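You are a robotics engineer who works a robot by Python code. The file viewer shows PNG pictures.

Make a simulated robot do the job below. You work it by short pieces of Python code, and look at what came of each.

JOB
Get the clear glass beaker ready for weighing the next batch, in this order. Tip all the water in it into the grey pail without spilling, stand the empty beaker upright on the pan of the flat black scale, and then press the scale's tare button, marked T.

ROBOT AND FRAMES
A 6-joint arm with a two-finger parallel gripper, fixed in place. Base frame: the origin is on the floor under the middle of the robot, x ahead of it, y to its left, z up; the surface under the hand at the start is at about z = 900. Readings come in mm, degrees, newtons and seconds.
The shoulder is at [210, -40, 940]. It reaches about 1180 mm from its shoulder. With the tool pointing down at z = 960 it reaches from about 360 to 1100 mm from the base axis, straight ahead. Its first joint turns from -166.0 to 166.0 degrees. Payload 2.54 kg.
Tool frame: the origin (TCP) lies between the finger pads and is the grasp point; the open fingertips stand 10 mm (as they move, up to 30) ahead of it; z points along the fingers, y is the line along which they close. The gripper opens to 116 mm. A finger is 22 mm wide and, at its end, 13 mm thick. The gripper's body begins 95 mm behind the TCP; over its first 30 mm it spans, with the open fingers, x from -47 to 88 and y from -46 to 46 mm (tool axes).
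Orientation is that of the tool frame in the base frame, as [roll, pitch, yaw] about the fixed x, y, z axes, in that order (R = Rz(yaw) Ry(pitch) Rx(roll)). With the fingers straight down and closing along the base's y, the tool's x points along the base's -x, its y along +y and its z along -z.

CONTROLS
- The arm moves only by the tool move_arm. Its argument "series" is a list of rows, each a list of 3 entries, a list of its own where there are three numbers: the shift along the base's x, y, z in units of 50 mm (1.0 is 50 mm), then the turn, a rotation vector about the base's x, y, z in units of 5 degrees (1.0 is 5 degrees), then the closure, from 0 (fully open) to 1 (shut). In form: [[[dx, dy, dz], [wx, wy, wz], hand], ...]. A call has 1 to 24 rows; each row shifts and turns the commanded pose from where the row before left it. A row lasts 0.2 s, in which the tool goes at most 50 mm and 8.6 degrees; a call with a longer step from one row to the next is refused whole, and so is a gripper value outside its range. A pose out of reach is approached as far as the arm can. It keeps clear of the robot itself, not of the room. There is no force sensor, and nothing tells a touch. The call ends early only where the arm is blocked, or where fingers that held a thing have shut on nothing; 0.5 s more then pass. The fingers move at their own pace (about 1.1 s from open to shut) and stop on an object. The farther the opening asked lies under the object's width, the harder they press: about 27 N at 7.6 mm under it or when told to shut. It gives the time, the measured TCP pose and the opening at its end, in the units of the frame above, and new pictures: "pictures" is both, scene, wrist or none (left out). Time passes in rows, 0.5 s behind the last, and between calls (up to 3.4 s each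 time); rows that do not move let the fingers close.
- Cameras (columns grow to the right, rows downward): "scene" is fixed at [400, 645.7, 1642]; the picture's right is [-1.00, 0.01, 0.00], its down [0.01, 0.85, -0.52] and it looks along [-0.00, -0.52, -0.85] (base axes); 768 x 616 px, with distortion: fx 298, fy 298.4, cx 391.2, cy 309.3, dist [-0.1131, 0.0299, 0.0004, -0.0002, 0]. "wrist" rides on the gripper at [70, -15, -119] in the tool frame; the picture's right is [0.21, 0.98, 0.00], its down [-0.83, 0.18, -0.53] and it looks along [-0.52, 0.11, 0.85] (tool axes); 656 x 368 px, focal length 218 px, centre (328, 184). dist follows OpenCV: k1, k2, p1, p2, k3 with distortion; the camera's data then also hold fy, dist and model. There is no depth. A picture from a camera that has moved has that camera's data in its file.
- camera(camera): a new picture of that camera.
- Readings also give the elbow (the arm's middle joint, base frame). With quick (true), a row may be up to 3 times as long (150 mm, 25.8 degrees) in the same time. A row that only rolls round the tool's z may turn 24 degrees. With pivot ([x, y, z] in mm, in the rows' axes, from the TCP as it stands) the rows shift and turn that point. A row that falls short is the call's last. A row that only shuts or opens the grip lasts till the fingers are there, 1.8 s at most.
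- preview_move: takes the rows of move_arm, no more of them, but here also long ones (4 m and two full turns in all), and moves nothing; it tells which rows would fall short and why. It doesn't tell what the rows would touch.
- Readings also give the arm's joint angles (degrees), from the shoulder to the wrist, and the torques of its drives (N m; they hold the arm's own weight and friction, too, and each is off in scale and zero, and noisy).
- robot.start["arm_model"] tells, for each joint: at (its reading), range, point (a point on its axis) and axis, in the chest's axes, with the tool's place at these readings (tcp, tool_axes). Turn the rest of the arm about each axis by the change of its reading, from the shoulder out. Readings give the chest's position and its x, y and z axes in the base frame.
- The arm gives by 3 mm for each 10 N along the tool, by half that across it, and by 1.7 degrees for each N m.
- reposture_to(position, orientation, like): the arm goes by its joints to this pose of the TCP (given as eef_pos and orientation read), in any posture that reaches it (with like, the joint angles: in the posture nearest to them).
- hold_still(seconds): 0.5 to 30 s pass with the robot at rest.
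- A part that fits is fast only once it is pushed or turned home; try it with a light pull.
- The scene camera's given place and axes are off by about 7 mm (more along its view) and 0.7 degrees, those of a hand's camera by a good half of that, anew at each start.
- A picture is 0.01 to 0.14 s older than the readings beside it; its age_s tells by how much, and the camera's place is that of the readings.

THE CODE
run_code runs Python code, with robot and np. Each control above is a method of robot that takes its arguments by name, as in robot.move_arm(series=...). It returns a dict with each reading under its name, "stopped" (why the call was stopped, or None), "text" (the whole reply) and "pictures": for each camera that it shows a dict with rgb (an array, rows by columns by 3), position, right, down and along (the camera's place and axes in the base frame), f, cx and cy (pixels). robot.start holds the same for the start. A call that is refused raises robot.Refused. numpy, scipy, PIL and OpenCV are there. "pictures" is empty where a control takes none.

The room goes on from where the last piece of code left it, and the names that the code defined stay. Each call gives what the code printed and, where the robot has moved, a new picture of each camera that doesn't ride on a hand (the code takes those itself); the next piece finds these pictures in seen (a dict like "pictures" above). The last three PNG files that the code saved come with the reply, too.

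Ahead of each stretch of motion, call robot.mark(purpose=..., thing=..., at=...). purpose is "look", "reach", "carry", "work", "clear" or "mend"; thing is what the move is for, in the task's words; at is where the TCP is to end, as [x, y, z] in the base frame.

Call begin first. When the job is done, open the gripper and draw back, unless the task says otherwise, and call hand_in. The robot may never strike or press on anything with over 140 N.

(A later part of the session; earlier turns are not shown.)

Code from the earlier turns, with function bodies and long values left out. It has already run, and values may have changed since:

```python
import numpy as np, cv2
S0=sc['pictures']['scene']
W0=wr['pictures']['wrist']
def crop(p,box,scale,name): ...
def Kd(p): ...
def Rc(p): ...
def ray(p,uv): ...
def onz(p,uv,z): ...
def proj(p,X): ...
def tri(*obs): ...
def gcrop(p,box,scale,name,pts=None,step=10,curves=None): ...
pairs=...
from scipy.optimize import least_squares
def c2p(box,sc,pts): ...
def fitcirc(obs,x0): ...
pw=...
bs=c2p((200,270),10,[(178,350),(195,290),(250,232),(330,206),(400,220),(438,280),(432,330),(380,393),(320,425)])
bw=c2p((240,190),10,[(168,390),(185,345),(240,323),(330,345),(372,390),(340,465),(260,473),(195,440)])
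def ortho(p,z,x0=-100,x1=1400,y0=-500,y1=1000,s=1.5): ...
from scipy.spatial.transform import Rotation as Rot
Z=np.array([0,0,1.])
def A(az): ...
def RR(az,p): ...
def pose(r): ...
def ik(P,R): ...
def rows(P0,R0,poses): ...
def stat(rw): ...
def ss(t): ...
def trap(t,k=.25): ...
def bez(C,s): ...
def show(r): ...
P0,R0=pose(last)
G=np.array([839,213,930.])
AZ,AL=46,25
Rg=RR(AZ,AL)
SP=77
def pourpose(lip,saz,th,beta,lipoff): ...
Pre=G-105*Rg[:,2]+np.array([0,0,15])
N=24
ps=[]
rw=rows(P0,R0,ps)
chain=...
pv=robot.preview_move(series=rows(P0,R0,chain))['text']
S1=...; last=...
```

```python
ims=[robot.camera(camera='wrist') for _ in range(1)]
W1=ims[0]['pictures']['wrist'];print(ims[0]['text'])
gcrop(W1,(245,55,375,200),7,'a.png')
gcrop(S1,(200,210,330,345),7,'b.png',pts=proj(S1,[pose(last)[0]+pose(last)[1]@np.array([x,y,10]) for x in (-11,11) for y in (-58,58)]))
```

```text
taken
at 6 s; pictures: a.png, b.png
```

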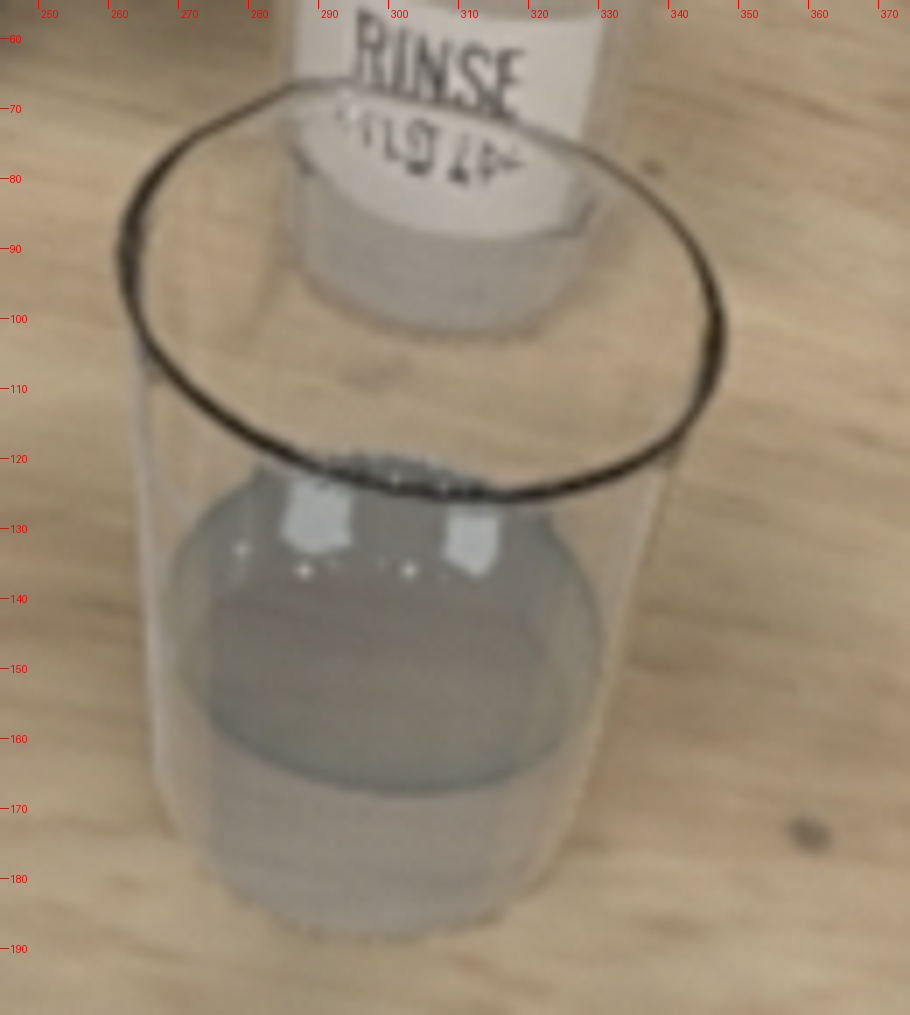

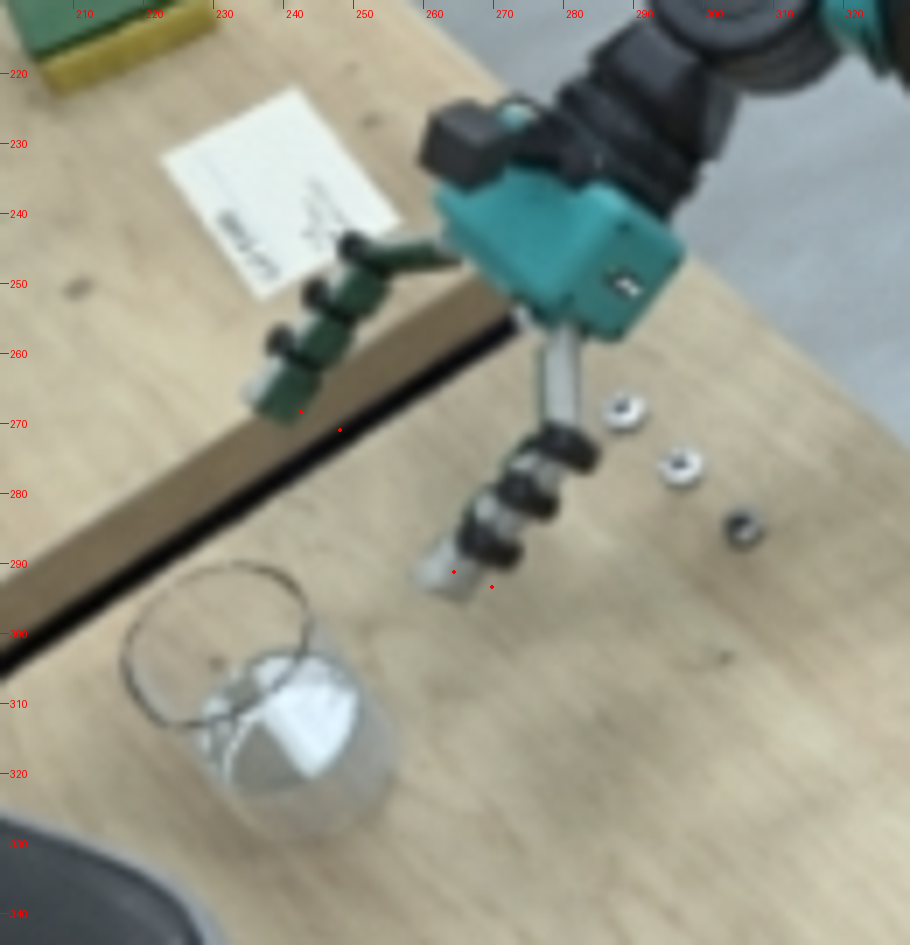

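```python
for uv,z in (((360,173.7),878),((334.5,254.5),878),((557,254.3),915),((472.7,170.2),915),((382.5,63.7),878),((391,44),878),((415,51.5),915),((525.5,306.5),915),((634,332.5),915)):
    X=onz(W1,uv,z);print(uv,X.round(),proj(S0,X).round(1),proj(W0,X).round(1))
P1,R1=pose(last)
tips=[P1+R1@np.array([x,y,10]) for x in (-11,11) for y in (-58,58)]
print(proj(W1,tips))
gcrop(W1,(170,130,480,280),4,'a.png',pts=proj(W1,tips),step=20)
gcrop(S0,(90,190,330,380),5,'b.png',step=20)
gcrop(W0,(190,150,330,300),7,'c.png')
b1=c2p((245,55),7,[(128,260),(137,212),(170,160),(140,322),(190,395),(260,448),(340,479),(420,493),(500,497),(580,486),(660,450),(705,390),(716,330),(700,260),(660,203),(590,152),(520,122)])
for z in (965,970,975,980):
    Q=np.array([onz(W1,uv,z) for uv in b1]);o=least_squares(lambda x:np.hypot(Q[:,0]-x[0],Q[:,1]-x[1])-x[2],[839,213,35])
    sp=onz(W1,(287.5,66.7),z);print(z,o.x.round(1),np.abs(o.fun).max().round(1),sp.round(),np.degrees(np.arctan2(sp[1]-o.x[1],sp[0]-o.x[0])).round())
```

```text
(360, 173.7) [880. 174. 878.] [[235.7 307.7]] [[260.6 218.9]]
(334.5, 254.5) [783. 112. 878.] [[269.5 291.1]] [[245.2 196.8]]
(557, 254.3) [973. -36. 915.] [[221.6 249.6]] [[202.8 234.1]]
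(472.7, 170.2) [989.  85. 915.] [[205.9 278.2]] [[234.4 241.6]]
(382.5, 63.7) [1119.  355.  878.] [[143.2 361.6]] [[297.7 263.7]]
(391, 44) [1206.  408.  878.] [[108.4 378.6]] [[306.  276.7]]
(415, 51.5) [1157.  319.  915.] [[127.1 344.9]] [[287.7 274.9]]
(525.5, 306.5) [886. -32. 915.] [[245.3 250. ]] [[202.1 217.9]]
(634, 332.5) [ 961. -117.  915.] [[231.8 232.4]] [[180.5 228.6]]
[[237.15618668 169.83272092]
 [399.04672687 199.42338337]
 [237.03384894 139.35273648]
 [411.4121265  173.95653099]]
965 [832.4 246.6  43.7] 1.6 [841. 294. 965.] 80.0
970 [827.9 241.3  42.1] 1.6 [836. 287. 970.] 80.0
975 [823.4 236.   40.6] 1.5 [831. 280. 975.] 80.0
980 [819.  230.8  39. ] 1.5 [826. 273. 980.] 80.0
at 6 s; pictures: a.png, b.png, c.png
```

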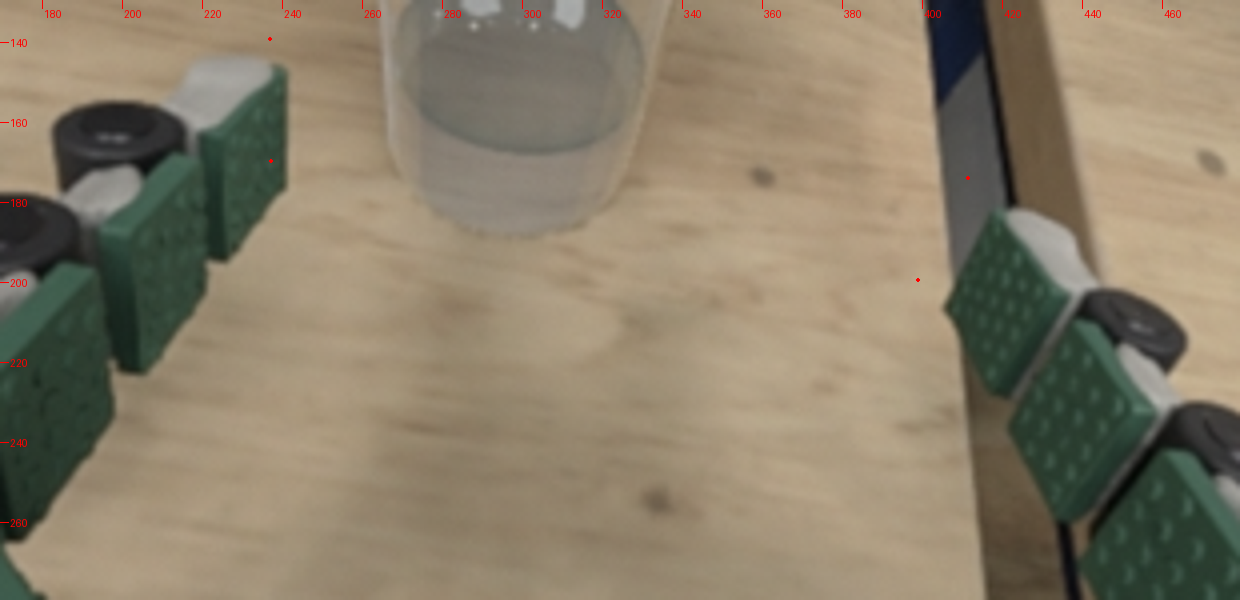

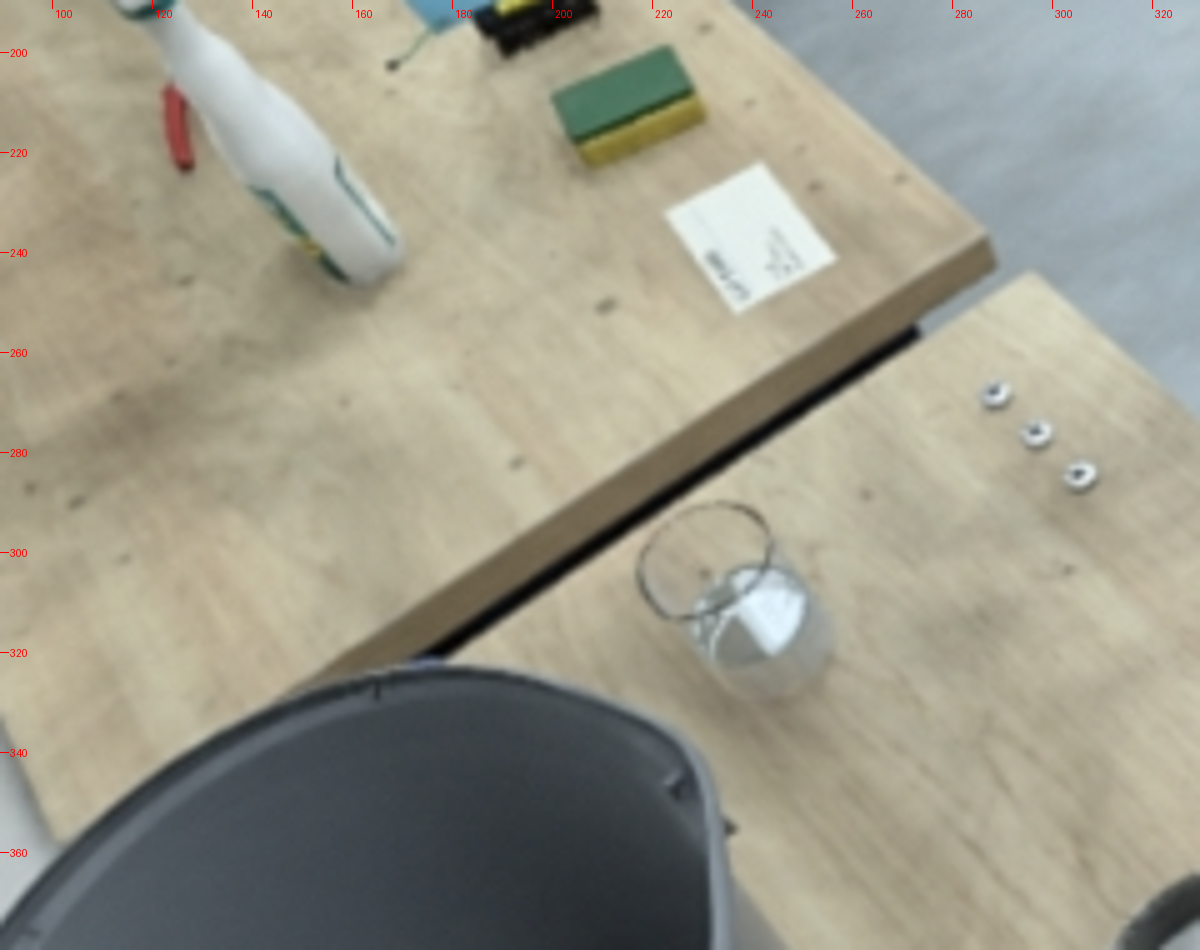

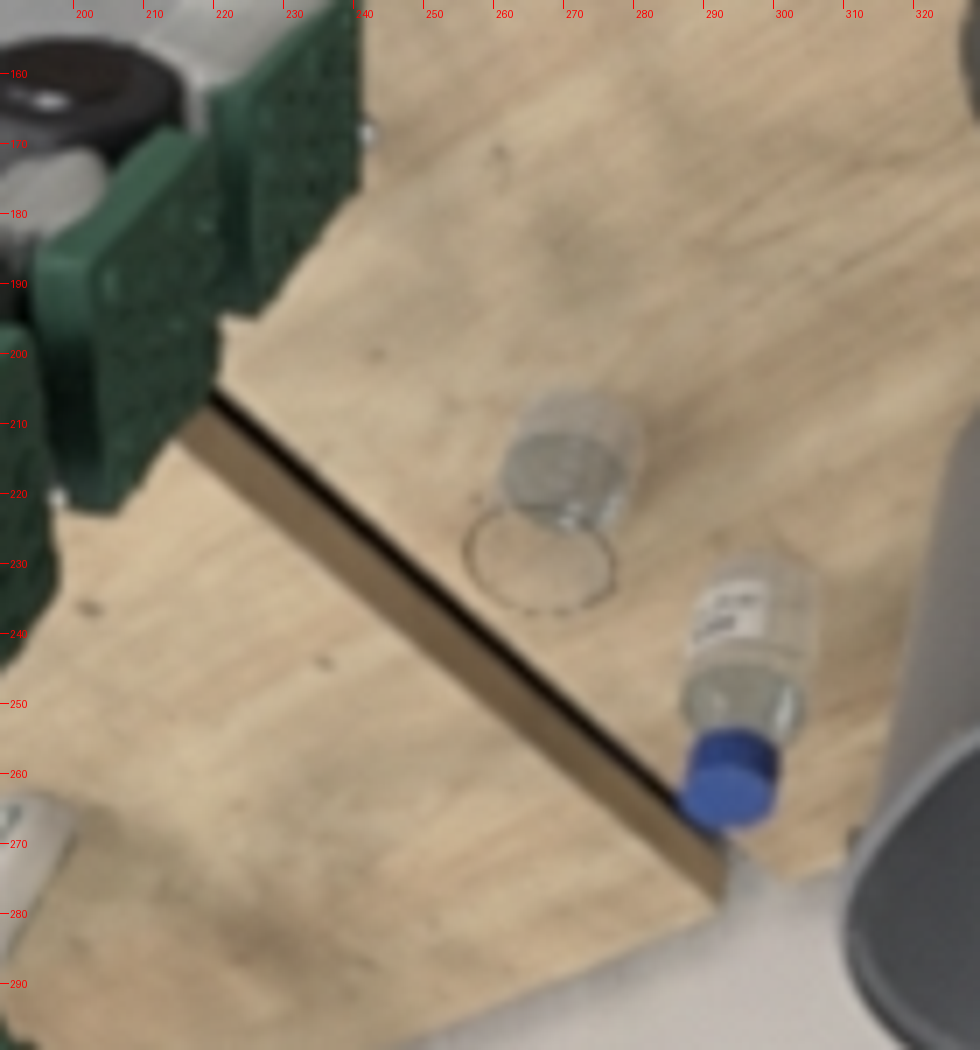

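```python
VIEW={'S':(S0,None),'W0':(W0,pose(robot.start)),'W1':(W1,(P1,R1))}
OBS={k:{'S':a,'W0':b} for k,(a,b) in pairs.items() if k not in('rim','water')}
OBS.update({'kA':{'W1':(360,173.7),'S':(230.5,304.2),'W0':(257.5,220.8)},
'kB':{'W1':(333.6,254.5),'S':(262.6,288.4),'W0':(243.3,200.2)},
'uC':{'W1':(557,254.3),'S':(210.4,250.5),'W0':(202.3,236.4)},
'uD':{'W1':(472.3,170),'S':(192.7,282.2),'W0':(235.7,244.2)},
'kE':{'S':(302.8,303.4),'W0':(261,171.5)},
'uc1':{'W1':(525.5,306.5),'S':(237,252.2)},'uc2':{'W1':(634,332.5),'S':(222.3,232.2)},
'kc':{'W1':(391,44),'W0':(302.5,275.7)},'uc':{'W1':(415,51.5),'W0':(292.3,278.7)},
'kF':{'S':(231.4,486.4),'W0':(386.7,217.3)},'kG':{'S':(222.4,494.4),'W0':(389.2,221)},'kH':{'S':(195.3,497.8),'W0':(407.3,228.8)},
'spout':{'S':(222.3,312.8),'W0':(277,233),'W1':(287.5,66.7)}})
FIX=[('W1',P1+R1@np.array(t),uv,1.5) for t,uv in (((11,-58,10),(241,146.7)),((-11,-58,10),(241,176.5)),((11,58,10),(418,183.5)),((-11,58,10),(405.5,206.3)))]
FIX+=[('S',P1+R1@np.array(t),uv,1.) for t,uv in (((11,58,10),(235.5,267.5)),((-11,58,10),(241,270)))]
def adj(p,dp,dr):
    q=dict(p);M=Rot.from_rotvec(dr,degrees=True).as_matrix()
    q['position']=p['position']+dp
    for k in('right','down','along'):q[k]=M@p[k]
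    return q
def bundle(verbose=True):
    names=list(OBS);wv=[k for k in VIEW if k!='S'];n0=12+6*len(wv)
    def cams(x):
        C={'S':adj(S0,x[0:3],x[3:6])}
        for i,k in enumerate(wv):
            p,(P,R)=VIEW[k];e=x[12+6*i:18+6*i]
            C[k]=adj(p,R@x[6:9]+e[:3],R@x[9:12]+e[3:])
        return C
    sig=np.array([7]*3+[.6]*3+[4]*3+[.4]*3+([1]*3+[.15]*3)*len(wv))
    def res(x):
        C=cams(x);r=list(x[:n0]/sig);X=x[n0+2:].reshape(-1,3)
        for k,Xk in zip(names,X):
            for v,uv in OBS[k].items(): r+=list((proj(C[v],Xk)[0]-uv)/.6)
            if k[0]=='k': r.append((Xk[2]-x[n0])/.3)
            if k[0]=='u': r.append((Xk[2]-x[n0+1])/.5)
        for v,Xk,uv,s in FIX: r+=list((proj(C[v],Xk)[0]-uv)/s)
        return np.array(r)
    x0=np.r_[np.zeros(n0),878,915,np.concatenate([tri(*[(VIEW[v][0],uv) for v,uv in OBS[k].items()])[0] for k in names])]
    o=least_squares(res,x0,loss='soft_l1',f_scale=2,x_scale='jac');x=o.x
    C=cams(x);X=dict(zip(names,x[n0+2:].reshape(-1,3)))
    sd=np.sqrt(np.diag(np.linalg.inv(o.jac.T@o.jac)))
    print('cost',o.cost,'\n',x[:n0].reshape(-1,6).round(2),'tables',x[n0:n0+2].round(1),sd[n0].round(1))
    if verbose:
        for k in names: print(k,X[k].round(1),{v:(proj(C[v],X[k])[0]-uv).round(1).tolist() for v,uv in OBS[k].items()})
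        for v,Xk,uv,s in FIX: print(v,(proj(C[v],Xk)[0]-uv).round(1))
    return C,X,x
C,X,xb=bundle()
print(fitcirc([(C['S'],bs),(C['W0'],bw),(C['W1'],b1)],[830,225,973,38]))
ps_=c2p((50,300),4,[(58,550),(75,450),(130,340),(210,238),(300,165),(400,112),(500,95),(580,103),(722,400),(690,490),(640,570),(560,655),(450,725),(300,770),(180,755),(100,690)])
print('pail',fitcirc([(C['S'],ps_),(C['W0'],pw)],[800,500,1150,140]))
```

```text
cost 89.1144417835913 
 [[ -0.2   -8.04 -19.11  -0.53   0.78   0.06]
 [  2.2   -3.19   4.16  -0.09   0.05  -0.19]
 [ -0.18   0.65  -0.02   0.12  -0.02   0.07]
 [ -0.47   0.72  -0.13   0.08   0.04   0.08]] tables [900.3 898.9] 2.1
T [347.5 508.6 918.6] {'S': [-0.2, -0.1], 'W0': [0.2, -0.2]}
d1 [321.8 516.8 913.4] {'S': [0.1, 0.0], 'W0': [-0.0, 0.0]}
d2 [277.6 559.8 915.9] {'S': [0.1, 0.0], 'W0': [-0.1, 0.1]}
d3 [295.5 576.9 922.4] {'S': [-0.0, -0.0], 'W0': [0.0, -0.0]}
d4 [339.2 534.8 919.7] {'S': [-0.4, -0.1], 'W0': [0.3, -0.3]}
k1 [264.2 500.8 900.3] {'S': [0.0, -0.1], 'W0': [0.1, 0.0]}
k2 [507.8 692.5 900.3] {'S': [-0.3, -0.1], 'W0': [0.3, -0.3]}
k3 [331.8 349.  900.3] {'S': [0.2, -0.1], 'W0': [0.0, 0.2]}
k4 [332.7 402.1 900.3] {'S': [-0.1, -0.1], 'W0': [0.1, -0.0]}
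k5 [415.6 371.7 900.3] {'S': [-0.1, -0.1], 'W0': [0.1, -0.1]}
k6 [225.1 455.7 900.3] {'S': [0.1, 0.1], 'W0': [-0.1, 0.1]}
logo [430.8 671.5 919.7] {'S': [-0.1, -0.1], 'W0': [0.1, -0.1]}
kA [863.7 172.6 900.3] {'W1': [-0.1, 0.2], 'S': [-0.3, -0.4], 'W0': [0.5, 0.1]}
kB [776.3 117.6 900.4] {'W1': [0.1, 0.1], 'S': [0.1, 0.2], 'W0': [0.3, 0.1]}
uC [997.9 -41.6 898.9] {'W1': [0.1, -0.0], 'S': [0.3, 0.3], 'W0': [0.1, 0.2]}
uD [1014.2   90.5  898.9] {'W1': [0.0, 0.2], 'S': [-0.1, -0.0], 'W0': [0.4, 0.1]}
kE [644.3 171.1 900.3] {'S': [-0.0, 0.1], 'W0': [-0.1, -0.0]}
uc1 [903.4 -36.5 898.9] {'W1': [-0.2, 0.0], 'S': [-0.3, -0.7]}
uc2 [ 984.7 -130.   898.9] {'W1': [0.0, -0.0], 'S': [0.0, 0.0]}
kc [1160.8  387.2  900.3] {'W1': [-0.2, -0.4], 'W0': [-0.8, -0.0]}
uc [1198.3  346.3  898.9] {'W1': [-0.2, 0.0], 'W0': [-0.4, 0.4]}
kF [738.5 644.1 900.4] {'S': [-0.3, 0.0], 'W0': [-0.0, -0.7]}
kG [754.8 660.5 900.4] {'S': [-0.2, 0.0], 'W0': [-0.0, -0.4]}
kH [811.2 671.  900.4] {'S': [0.8, 0.7], 'W0': [-20.8, 2.7]}
spout [813.9 260.1 994.4] {'S': [1.0, 0.0], 'W0': [0.6, 0.0], 'W1': [0.3, -0.1]}
W1 [ 0. -0.]
W1 [-0.3  0.6]
W1 [-0.5 -1.9]
W1 [-1.1  0.5]
S [0.1 0.2]
S [0.3 0.3]
(array([807.3, 223.4, 993.1,  34.8]), array([-1.6, -1.4, -0.1, -0.2,  0. ,  0.4,  1.5,  1.3,  1.3, -0.1,  0.9,
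        0.5, -1.2, -0.9, -0. , -0.1, -0.7, -1.3, -1.1, -0.3, -0.9, -0.2,
        0.5,  0.3, -0.2, -0.1,  0.1,  0.1, -0.5, -0.5,  0.6,  1.8,  2.2,
        2.1]))
pail (array([ 782. ,  518. , 1163.4,  136.1]), array([-2.3, -1.5, -2. , -0.7, -0.9,  0.4, -2.2, -2.5, -0.3,  0.7,  1. ,
        1.4,  1. ,  1.8,  1. , -1.6,  1.1,  1.5,  2.5,  0.9,  2.3,  3.1,
       -2.1, -5.4, -3.9, -1. , -0.3,  3.1]))
at 6 s; pictures: none, as the robot has not moved
```

```python
del OBS['kH']
C,X,xb=bundle(False)
bk,_=fitcirc([(C['S'],bs),(C['W0'],bw),(C['W1'],b1)],[830,225,973,38]);print(bk,X['spout'],X['T'])
pl,_=fitcirc([(C['S'],ps_),(C['W0'],pw)],[800,500,1150,140]);print(pl)
for z in (990,993,996):
    Q=np.array([onz(C['W1'],uv,z) for uv in b1]);o=least_squares(lambda x:np.hypot(Q[:,0]-x[0],Q[:,1]-x[1])-x[2],[839,213,35])
    sp=onz(C['W1'],(287.5,66.7),z);print(z,o.x.round(1),np.abs(o.fun).max().round(1),sp.round(),np.degrees(np.arctan2(sp[1]-o.x[1],sp[0]-o.x[0])).round())
def circ(x,y,z,r,n=48): return np.array([[x,y,z]+r*A(t) for t in np.linspace(0,360,n,endpoint=False)])
M=np.vstack([circ(*bk),circ(bk[0],bk[1],900.3,33),circ(bk[0],bk[1],935,32)])
gcrop(W1,(245,55,375,200),7,'a.png',pts=proj(C['W1'],M))
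gcrop(S0,(200,270,280,350),10,'b.png',pts=proj(C['S'],M))
Q=np.array([onz(C['W1'],(u/2,v/2),900.3) for u,v in [(210,115),(260,142),(320,153),(380,154),(440,143),(480,120),(495,98)]]);o=least_squares(lambda x:np.hypot(Q[:,0]-x[0],Q[:,1]-x[1])-x[2],[780,518,100]);print('pail base',o.x)
print('bottle',tri((C['S'],(172,328)),(C['W0'],(293.5,263))),onz(C['W1'],(308,88),900))
```

```text
cost 15.171017026094674 
 [[ -0.85 -11.14 -16.7   -0.21   0.68  -0.02]
 [  2.07  -2.99   4.15  -0.08   0.07  -0.17]
 [ -0.15   0.74   0.02   0.14  -0.02   0.08]
 [ -0.49   0.82  -0.13   0.1    0.05   0.08]] tables [899.8 899. ] 2.1
[807.2 223.3 993.3  34.8] [813.74867666 259.80854855 994.56571981] [347.64933836 509.17562609 918.13720866]
[ 784.   517.2 1162.8  136.5]
990 [811.  226.9  36.1] 1.4 [818. 266. 990.] 80.0
993 [808.3 223.7  35.1] 1.4 [815. 262. 993.] 80.0
996 [805.6 220.5  34.2] 1.3 [812. 258. 996.] 80.0
pail base [787.00392648 514.71231941 100.74884038]
bottle (array([ 894.7,  330.8, 1043.5]), [np.float64(1.8), np.float64(1.8)]) [902.59931773 333.88112948 900.        ]
at 6 s; pictures: a.png, b.png
```

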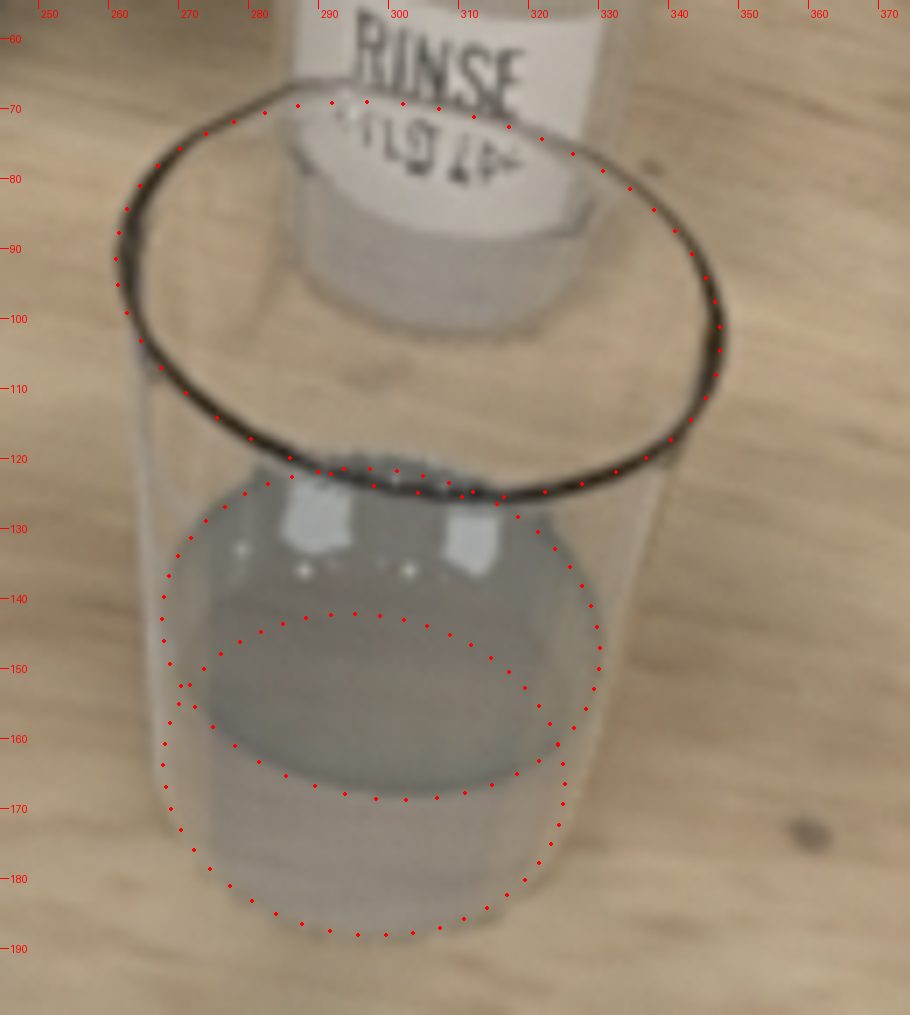

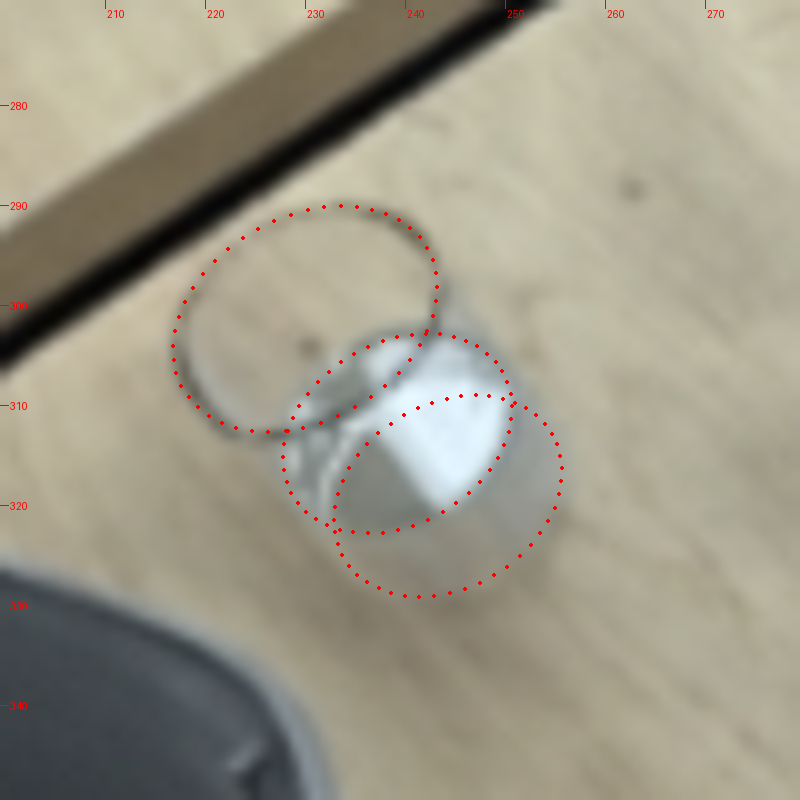

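```python
def ontool(p,P,R,uv,ax,val):
    o,v=ray(p,uv);o=R.T@(o-P);v=R.T@v;return (o+v*(val-o[ax])/v[ax]).round(1)
for uv in [(418,183.5),(434,203),(438,211),(456,233),(461,243),(485,278)]: print(uv,ontool(C['W1'],P1,R1,uv,0,11))
for n,uv in {'j3':(454,209),'j2':(481,241),'j1':(519,286),'L j1':(120,227),'Lbase':(212,357),'Lpad':(188,322)}.items(): print(n,ontool(C['W1'],P1,R1,uv,0,12))
BK=np.array([807.5,223.5]);SP=80;AZ=52;AL=25
Rg=RR(AZ,AL);G=np.r_[BK,952]-4*A(AZ)
N=9;ps=[]
for i in range(1,N+1):
    s_=trap(i/N,.35)
    P=bez([P1,G-62*Rg[:,2]+[0,0,3],G-35*Rg[:,2],G],s_);R=RR(46+(AZ-46)*ss(s_*1.4),AL);ps.append((P,R,0))
    F=np.array([P+R@np.array([x,y,z]) for x in(-11,11) for y in(-58,58) for z in range(-50,11,5)])
    print(P.round(),(np.hypot(*(F[:,:2]-BK).T).min()-35).round(1),ik(P,R)[0])
rw=rows(P1,R1,ps);stat(rw);print(robot.preview_move(series=rw)['text'])
```

```text
(418, 183.5) [11.  57.3  7.2]
(434, 203) [ 11.   59.6 -13.4]
(438, 211) [ 11.   58.6 -21. ]
(456, 233) [ 11.   60.6 -37.4]
(461, 243) [ 11.   59.5 -44. ]
(485, 278) [ 11.   59.6 -62.1]
j3 [ 12.   69.6 -17.5]
j2 [ 12.   70.9 -41.4]
j1 [ 12.   72.2 -64.4]
L j1 [ 12.  -70.8 -64.1]
Lbase [ 12.  -29.6 -94.9]
Lpad [ 12.  -37.8 -88.7]
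[770. 146. 990.] 39.5 [ -4.   5. 137.  55.  48. 115. 343.]
[771. 154. 988.] 37.1 [ -5.   5. 138.  55.  47. 115. 343.]
[773. 166. 983.] 33.7 [ -6.   7. 138.  55.  48. 115. 347.]
[777. 179. 977.] 30.6 [ -7.   9. 139.  56.  49. 114. 355.]
[784. 191. 970.] 27.2 [ -7.  11. 140.  56.  49. 114. 364.]
[792. 203. 963.] 24.0 [ -9.  13. 141.  56.  49. 114. 372.]
[800. 214. 956.] 23.0 [-10.  15. 142.  55.  48. 115. 379.]
[804. 219. 953.] 23.0 [-10.  16. 142.  55.  47. 115. 383.]
[805. 220. 952.] 23.0 [-11.  16. 142.  55.  47. 116. 384.]
9 rows; max step 16.0 max turn 2.1
every row is in reach
at 6 s; pictures: scene
```

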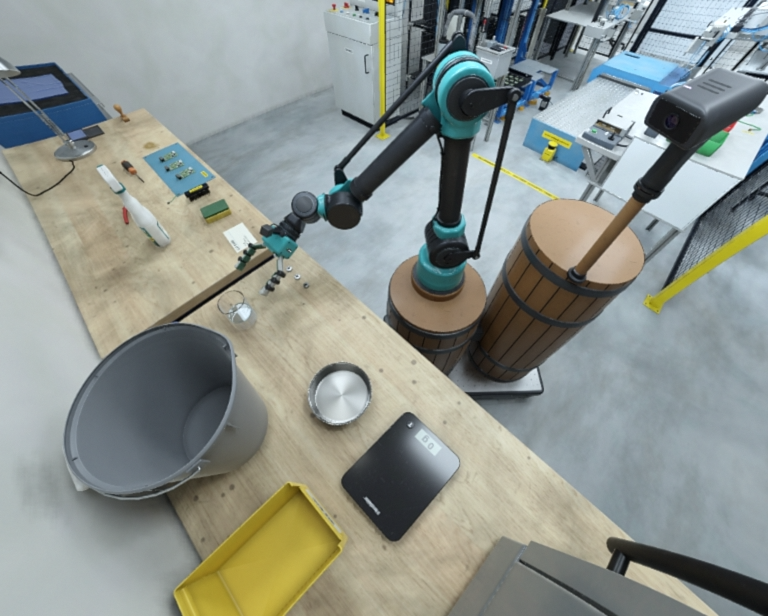

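```python
G=np.r_[BK,954]-11*A(AZ)
N=8;ps=[]
for i in range(1,N+1):
    s_=trap(i/N,.35)
    ps.append((bez([P1,G-56*Rg[:,2]+[0,0,3],G-30*Rg[:,2],G],s_),RR(46+(AZ-46)*ss(s_*1.4),AL),0))
robot.mark(purpose='reach',thing='clear glass beaker',at=G.tolist())
last=robot.move_arm(series=rows(P1,R1,ps),pictures='wrist');show(last);print(G)
def wc(r,p=None):
    P,R=pose(r);p=p or robot.camera(camera='wrist')['pictures']['wrist'];return adj(p,R@xb[6:9],R@xb[9:12]),p
W2c,W2=wc(last);P2,R2=pose(last)
gcrop(W2,(150,30,520,330),3,'a.png',pts=proj(W2c,M),step=20)
```

```text
{'stopped': None, 'clock': 7.7, 'eef_pos': [804.3, 213.7, 954.2], 'orientation': [179.7, -65.2, 52.2], 'grip_width': 116.2, 'joint angles': [-9.7, 15.5, 0.0, 142.0, 55.5, 47.8, 114.6], 'joint torques': [0.05, -21.18, -0.23, -12.15, 1.19, -0.54, -0.01]}
[800.72772377 214.83188171 954.        ]
at 8 s; pictures: scene, a.png
```

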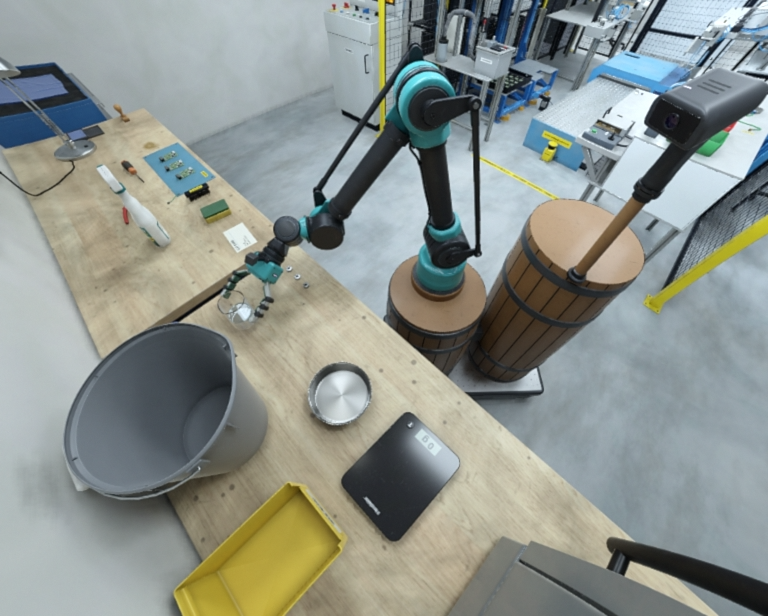

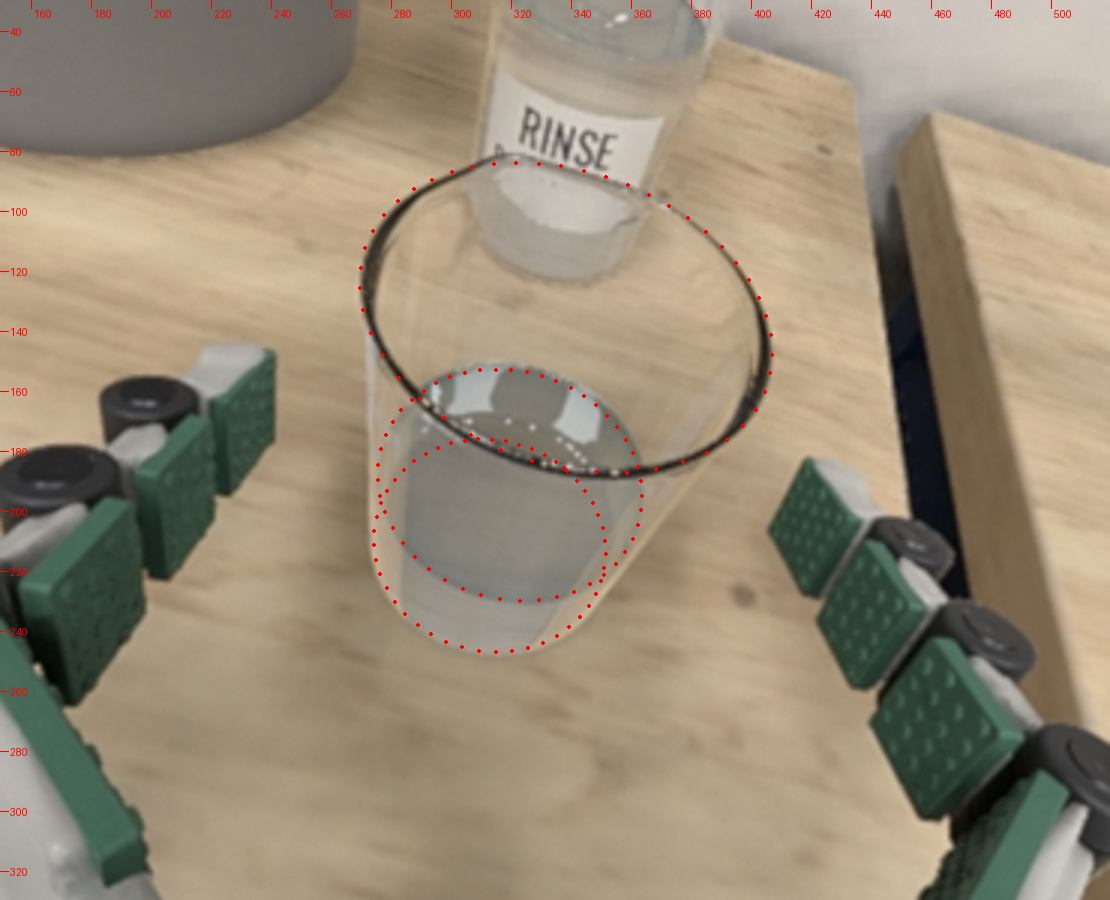

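```python
CP=Pre+(G-P1);CR=Rg@R1.T@RR(46,25)   # commanded pose so far
def go(ps,pictures='none'):
    global CP,CR,last
    rw=rows(CP,CR,ps);stat(rw)
    last=robot.move_arm(series=rw,pictures=pictures);show(last)
    CP,CR=ps[-1][0].copy(),ps[-1][1].copy()
    P,R=pose(last);print('off',(P-CP).round(1),Rot.from_matrix(R@CR.T).as_rotvec(degrees=True).round(2))
    return last
print(CP)
d=3.3*A(AZ+90)-1.0*A(AZ)
go([(CP+d*.6,CR,.15),(CP+d,CR,.3),(CP+d,CR,.55),(CP+d,CR,1)])
W3c,W3=wc(last);P3,R3=pose(last)
gcrop(W3,(150,30,520,330),3,'a.png',pts=proj(W3c,M),step=20)
```

```text
[803.42242327 214.17783914 952.57491748]
4 rows; max step 2.1 max turn 0.0
{'stopped': None, 'clock': 9.6, 'eef_pos': [800.0, 213.1, 953.9], 'orientation': [179.7, -65.1, 52.2], 'grip_width': 68.8, 'joint angles': [-9.9, 15.2, 0.0, 142.1, 55.4, 47.7, 114.8], 'joint torques': [-0.68, -20.43, -0.28, -11.16, 0.98, -0.24, 0.0]}
off [-0.2 -2.3  1.3] [ 0.05  0.07 -0.02]
at 10 s; pictures: scene, a.png
```

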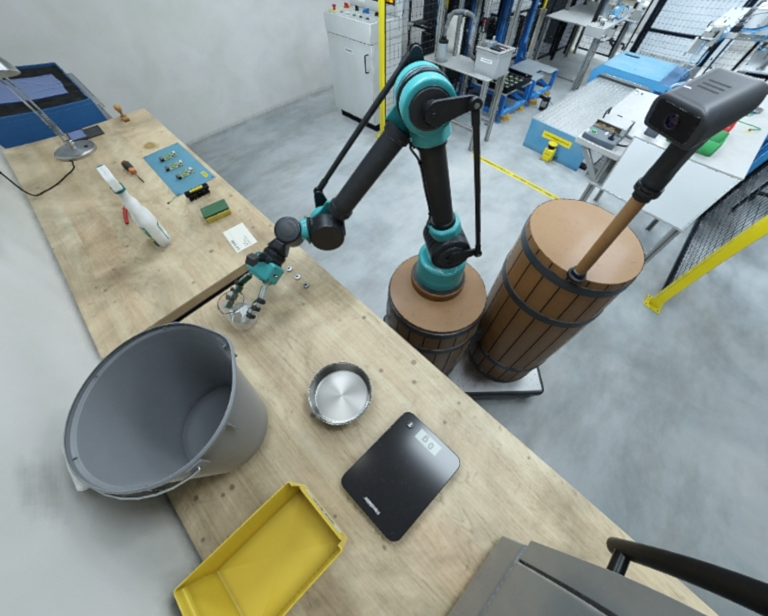

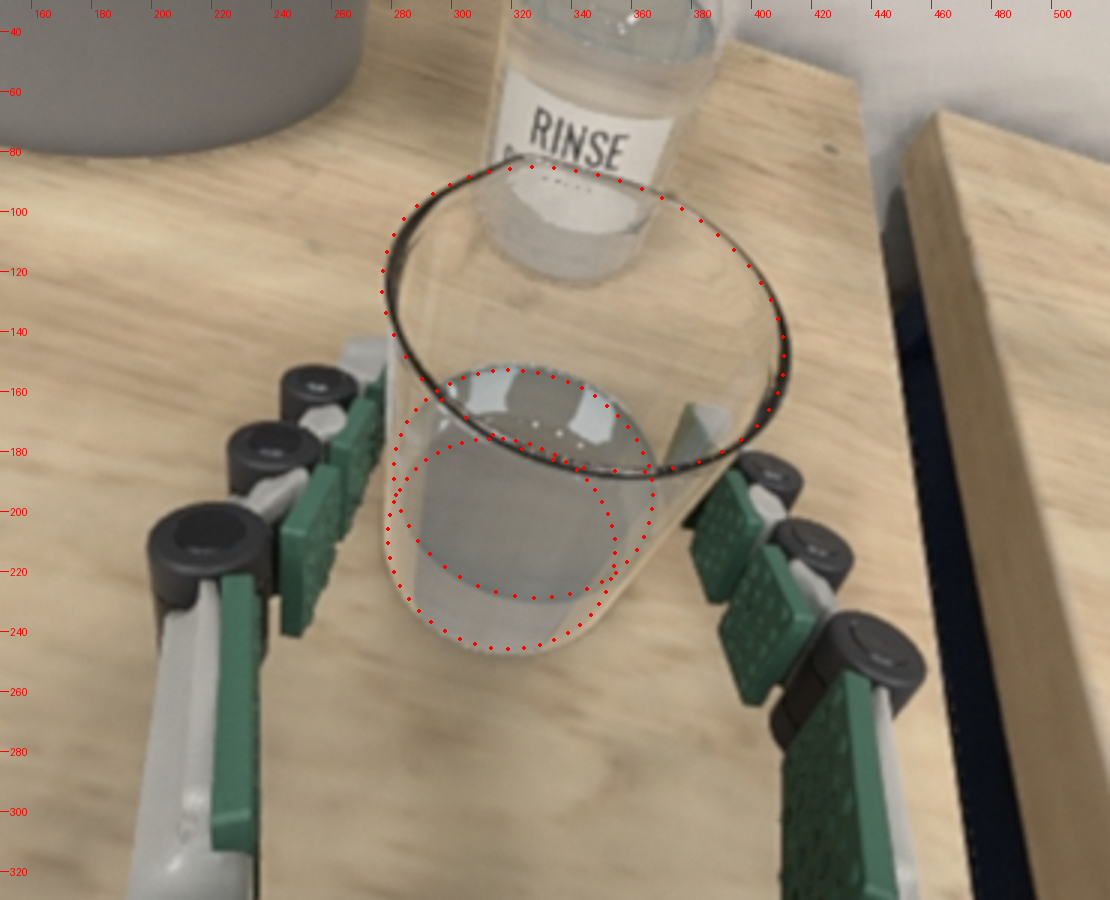

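```python
print(ontool(W3c,P3,R3,(378.5,164),0,11),ontool(W3c,P3,R3,(392,187),0,11))
toT=lambda Xw:(np.atleast_2d(Xw)-P3)@R3
BT=toT(np.vstack([circ(*BK,z,35,24) for z in np.linspace(900,993,6)]));MT=toT(M)
LIP=toT(np.r_[BK,993]+38*A(SP))[0];BOT=toT(np.r_[BK,900])[0];print(LIP,BOT)
def box(xs,ys,zs,n=7): return np.array([[x,y,z] for x in np.linspace(*xs,n) for y in np.linspace(*ys,n) for z in np.linspace(*zs,n)])
HAND=np.vstack([box((-13,13),(-58,58),(-95,28)),box((-50,50),(-48,48),(-290,-95),9),box((40,100),(-48,30),(-165,-95))])
def dpail(Q):
    r=np.hypot(Q[:,0]-785,Q[:,1]-516);a=np.array([101,900.]);b=np.array([139,1165.]);q=np.c_[r,Q[:,2]]
    t=np.clip((q-a)@(b-a)/((b-a)@(b-a)),0,1);return np.linalg.norm(q-a-np.outer(t,b-a),axis=1).min()
def dcyl(Q,x,y,r,top): return np.hypot(np.maximum(np.hypot(Q[:,0]-x,Q[:,1]-y)-r,0),np.maximum(Q[:,2]-top,0)).min()
def Rp(saz,th): return Rot.from_rotvec(np.cross(Z,A(saz))*th,degrees=True).as_matrix()@Rot.from_euler('z',saz-SP,degrees=True).as_matrix()@R3
def rep(ps,k=1):
    for P,R,g in ps[::k]:
        b=P+BT@R.T;h=P+HAND@R.T
        print(P.round(),'lip',(P+R@LIP).round(),'tilt',np.degrees(np.arccos(np.clip((R@R3.T)[2,2],-1,1))).round(),'pail',round(dpail(b)),round(dpail(h)),'bottle',round(dcyl(np.vstack([b,h]),898,332,32,1046)),ik(P,R)[0])
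SAZ=118;PC=np.array([785,516,0.])
from scipy.interpolate import PchipInterpolator as PI
lz=PI([0,30,60,90,120],[1298,1240,1180,1150,1150]);ld=PI([0,30,60,90,120],[-22,-12,-8,-8,-8])
def pp(th):
    R=Rp(SAZ,th);L=PC+float(ld(th))*A(SAZ)+float(lz(th))*Z;return L-R@LIP,R,1
rep([pp(t) for t in range(0,121,10)])
Pe=pp(0)[0];N=18;carry=[]
for i in range(1,N+1):
    s_=trap(i/N,.33)
    carry.append((bez([CP,CP+[0,0,170],[800,215,1290],[805,340,1285],Pe],s_),Rp(SP+(SAZ-SP)*ss((s_-.08)/.92),0),1))
rep(carry);rw=rows(CP,CR,carry+[pp(t) for t in (30,60,90,120)]);stat(rw[:N]);print(robot.preview_move(series=rw)['text'])
```

```text
[11.  33.6 26.8] [11.  36.2 -2.9]
[ 55.01347889 -18.30481746  25.55469247] [-43.49434471  -0.62774755  34.3142523 ]
[ 814.  450. 1259.] lip [ 795.  497. 1298.] tilt 0.0 pail 60 81 bottle 182 [-24.  22.  89.  63.  68. 101. 701.]
[ 815.  448. 1249.] lip [ 793.  500. 1279.] tilt 10.0 pail 48 72 bottle 173 [-26.  22.  86.  53.  67. 101. 714.]
[ 815.  448. 1240.] lip [ 792.  503. 1260.] tilt 20.0 pail 40 65 bottle 166 [-28.  22.  83.  42.  65. 102. 725.]
[ 815.  448. 1231.] lip [ 791.  505. 1240.] tilt 30.0 pail 35 58 bottle 161 [-30.  22.  80.  31.  63. 105. 735.]
[ 814.  449. 1221.] lip [ 790.  507. 1219.] tilt 40.0 pail 29 52 bottle 151 [-34.  23.  79.  20.  63. 108. 742.]
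[ 813.  451. 1210.] lip [ 789.  508. 1197.] tilt 50.0 pail 24 48 bottle 138 [-37.  24.  79.   8.  63. 112. 746.]
[ 811.  455. 1203.] lip [ 789.  509. 1180.] tilt 60.0 pail 24 47 bottle 130 [-40.  25.  78.  -4.  65. 116. 751.]
[ 809.  459. 1199.] lip [ 789.  509. 1166.] tilt 70.0 pail 25 51 bottle 127 [-44.  26.  78. -15.  68. 120. 755.]
[ 806.  465. 1197.] lip [ 789.  509. 1155.] tilt 80.0 pail 29 51 bottle 127 [-48.  28.  79. -25.  72. 122. 759.]
[ 802.  472. 1200.] lip [ 789.  509. 1150.] tilt 90.0 pail 34 52 bottle 136 [-51.  30.  80. -35.  77. 123. 764.]
[ 798.  480. 1206.] lip [ 789.  509. 1150.] tilt 100.0 pail 40 41 bottle 150 [-54.  33.  80. -44.  82. 123. 769.]
[ 793.  489. 1210.] lip [ 789.  509. 1150.] tilt 110.0 pail 49 23 bottle 165 [-56.  35.  82. -53.  87. 121. 772.]
[ 788.  498. 1212.] lip [ 789.  509. 1150.] tilt 120.0 pail 62 4 bottle 181 [-59.  38.  84. -61.  91. 118. 771.]
[800. 215. 954.] lip [814. 263. 993.] tilt 0.0 pail 140 131 bottle 73 [-10.  15. 142.  55.  47. 115. 378.]
[800. 215. 963.] lip [ 814.  263. 1002.] tilt 0.0 pail 139 130 bottle 73 [-10.  14. 141.  55.  47. 115. 381.]
[800. 215. 984.] lip [ 814.  263. 1023.] tilt 0.0 pail 136 126 bottle 72 [-10.  12. 137.  55.  47. 115. 388.]
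[ 800.  216. 1019.] lip [ 814.  264. 1058.] tilt 0.0 pail 131 121 bottle 72 [-10.   8. 131.  55.  47. 115. 403.]
[ 800.  218. 1065.] lip [ 814.  266. 1104.] tilt 0.0 pail 122 113 bottle 71 [-10.   4. 123.  56.  48. 114. 428.]
[ 800.  222. 1113.] lip [ 812.  271. 1152.] tilt 0.0 pail 111 103 bottle 69 [-10.   2. 115.  57.  51. 112. 462.]
[ 801.  231. 1157.] lip [ 809.  280. 1196.] tilt 0.0 pail 101 91 bottle 84 [-10.   1. 108.  59.  54. 110. 498.]
[ 801.  243. 1194.] lip [ 806.  293. 1233.] tilt 0.0 pail 88 86 bottle 108 [-10.   2. 103.  60.  58. 107. 535.]
[ 802.  261. 1224.] lip [ 802.  311. 1263.] tilt 0.0 pail 70 86 bottle 131 [-10.   4.  98.  61.  61. 105. 570.]
[ 803.  284. 1246.] lip [ 799.  333. 1285.] tilt 0.0 pail 54 83 bottle 150 [-12.   6.  95.  62.  65. 103. 602.]
[ 805.  311. 1261.] lip [ 796.  360. 1300.] tilt 0.0 pail 47 82 bottle 163 [-14.   9.  92.  63.  67. 101. 630.]
[ 806.  342. 1269.] lip [ 794.  390. 1308.] tilt 0.0 pail 50 81 bottle 171 [-16.  12.  90.  63.  69. 100. 654.]
[ 808.  375. 1270.] lip [ 793.  423. 1309.] tilt 0.0 pail 51 82 bottle 175 [-18.  16.  89.  63.  70.  99. 673.]
[ 810.  406. 1267.] lip [ 793.  453. 1307.] tilt 0.0 pail 49 80 bottle 177 [-21.  18.  89.  63.  70.  99. 687.]
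[ 812.  430. 1263.] lip [ 794.  476. 1302.] tilt 0.0 pail 51 81 bottle 179 [-22.  20.  89.  63.  69. 100. 695.]
[ 813.  444. 1260.] lip [ 795.  490. 1299.] tilt 0.0 pail 57 81 bottle 181 [-23.  21.  89.  63.  69. 100. 699.]
[ 814.  449. 1259.] lip [ 795.  496. 1298.] tilt 0.0 pail 59 81 bottle 182 [-24.  22.  89.  63.  68. 100. 700.]
[ 814.  450. 1259.] lip [ 795.  497. 1298.] tilt 0.0 pail 60 81 bottle 182 [-24.  22.  89.  63.  68. 101. 701.]
18 rows; max step 48.6 max turn 5.12
every row is in reach
at 10 s; pictures: scene
```

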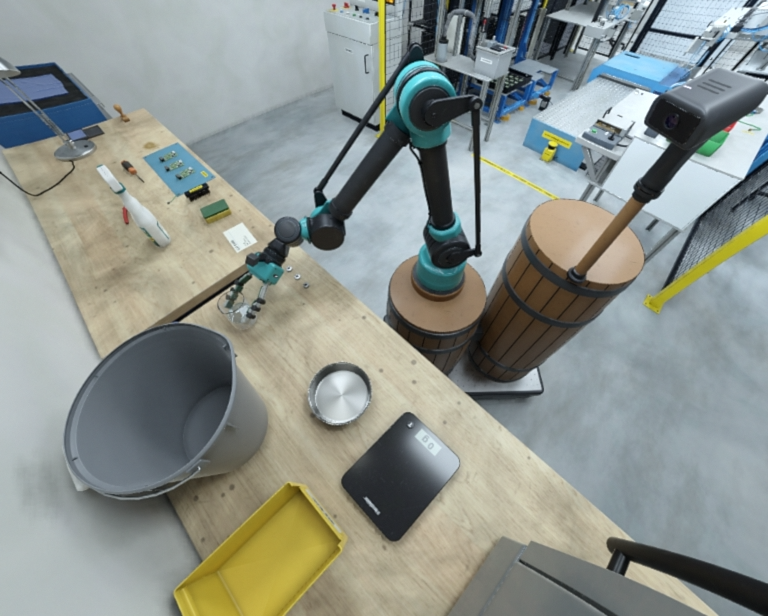

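```python
lz=PI([0,30,60,90,120],[1298,1242,1186,1160,1176]);ld=PI([0,30,60,90,120],[-14,-5,-2,-6,-14])
Pe=pp(0)[0];N=20;carry=[]
for i in range(1,N+1):
    s_=trap(i/N,.33)
    carry.append((bez([CP,CP+[0,0,170],[800,215,1290],[805,340,1285],Pe],s_),Rp(SP+(SAZ-SP)*ss((s_-.08)/.92),0),1))
robot.mark(purpose='carry',thing='clear glass beaker, to the grey pail',at=Pe.tolist())
go(carry)
W4c,W4=wc(last);P4,R4=pose(last)
gcrop(W4,(0,0,656,368),2,'a.png',pts=proj(W4c,np.vstack([P4+MT@R4.T,circ(785,516,1163,136.5,72),circ(785,516,903,98,36)])),step=50)
S4=robot.camera(camera='scene')['pictures']['scene'];gcrop(S4,(40,150,400,520),3,'b.png',step=20)
```

```text
20 rows; max step 43.3 max turn 4.61
{'stopped': None, 'clock': 14.3, 'eef_pos': [808.9, 455.9, 1259.2], 'orientation': [179.9, -65.1, 89.7], 'grip_width': 68.8, 'joint angles': [-24.6, 21.2, 0.0, 88.7, 62.9, 67.6, 100.9], 'joint torques': [-0.24, -28.39, -0.25, -18.27, 2.07, -0.47, 0.0]}
off [-1.  -1.4  0.3] [ 0.    0.08 -0.32]
at 14 s; pictures: scene, a.png, b.png
```

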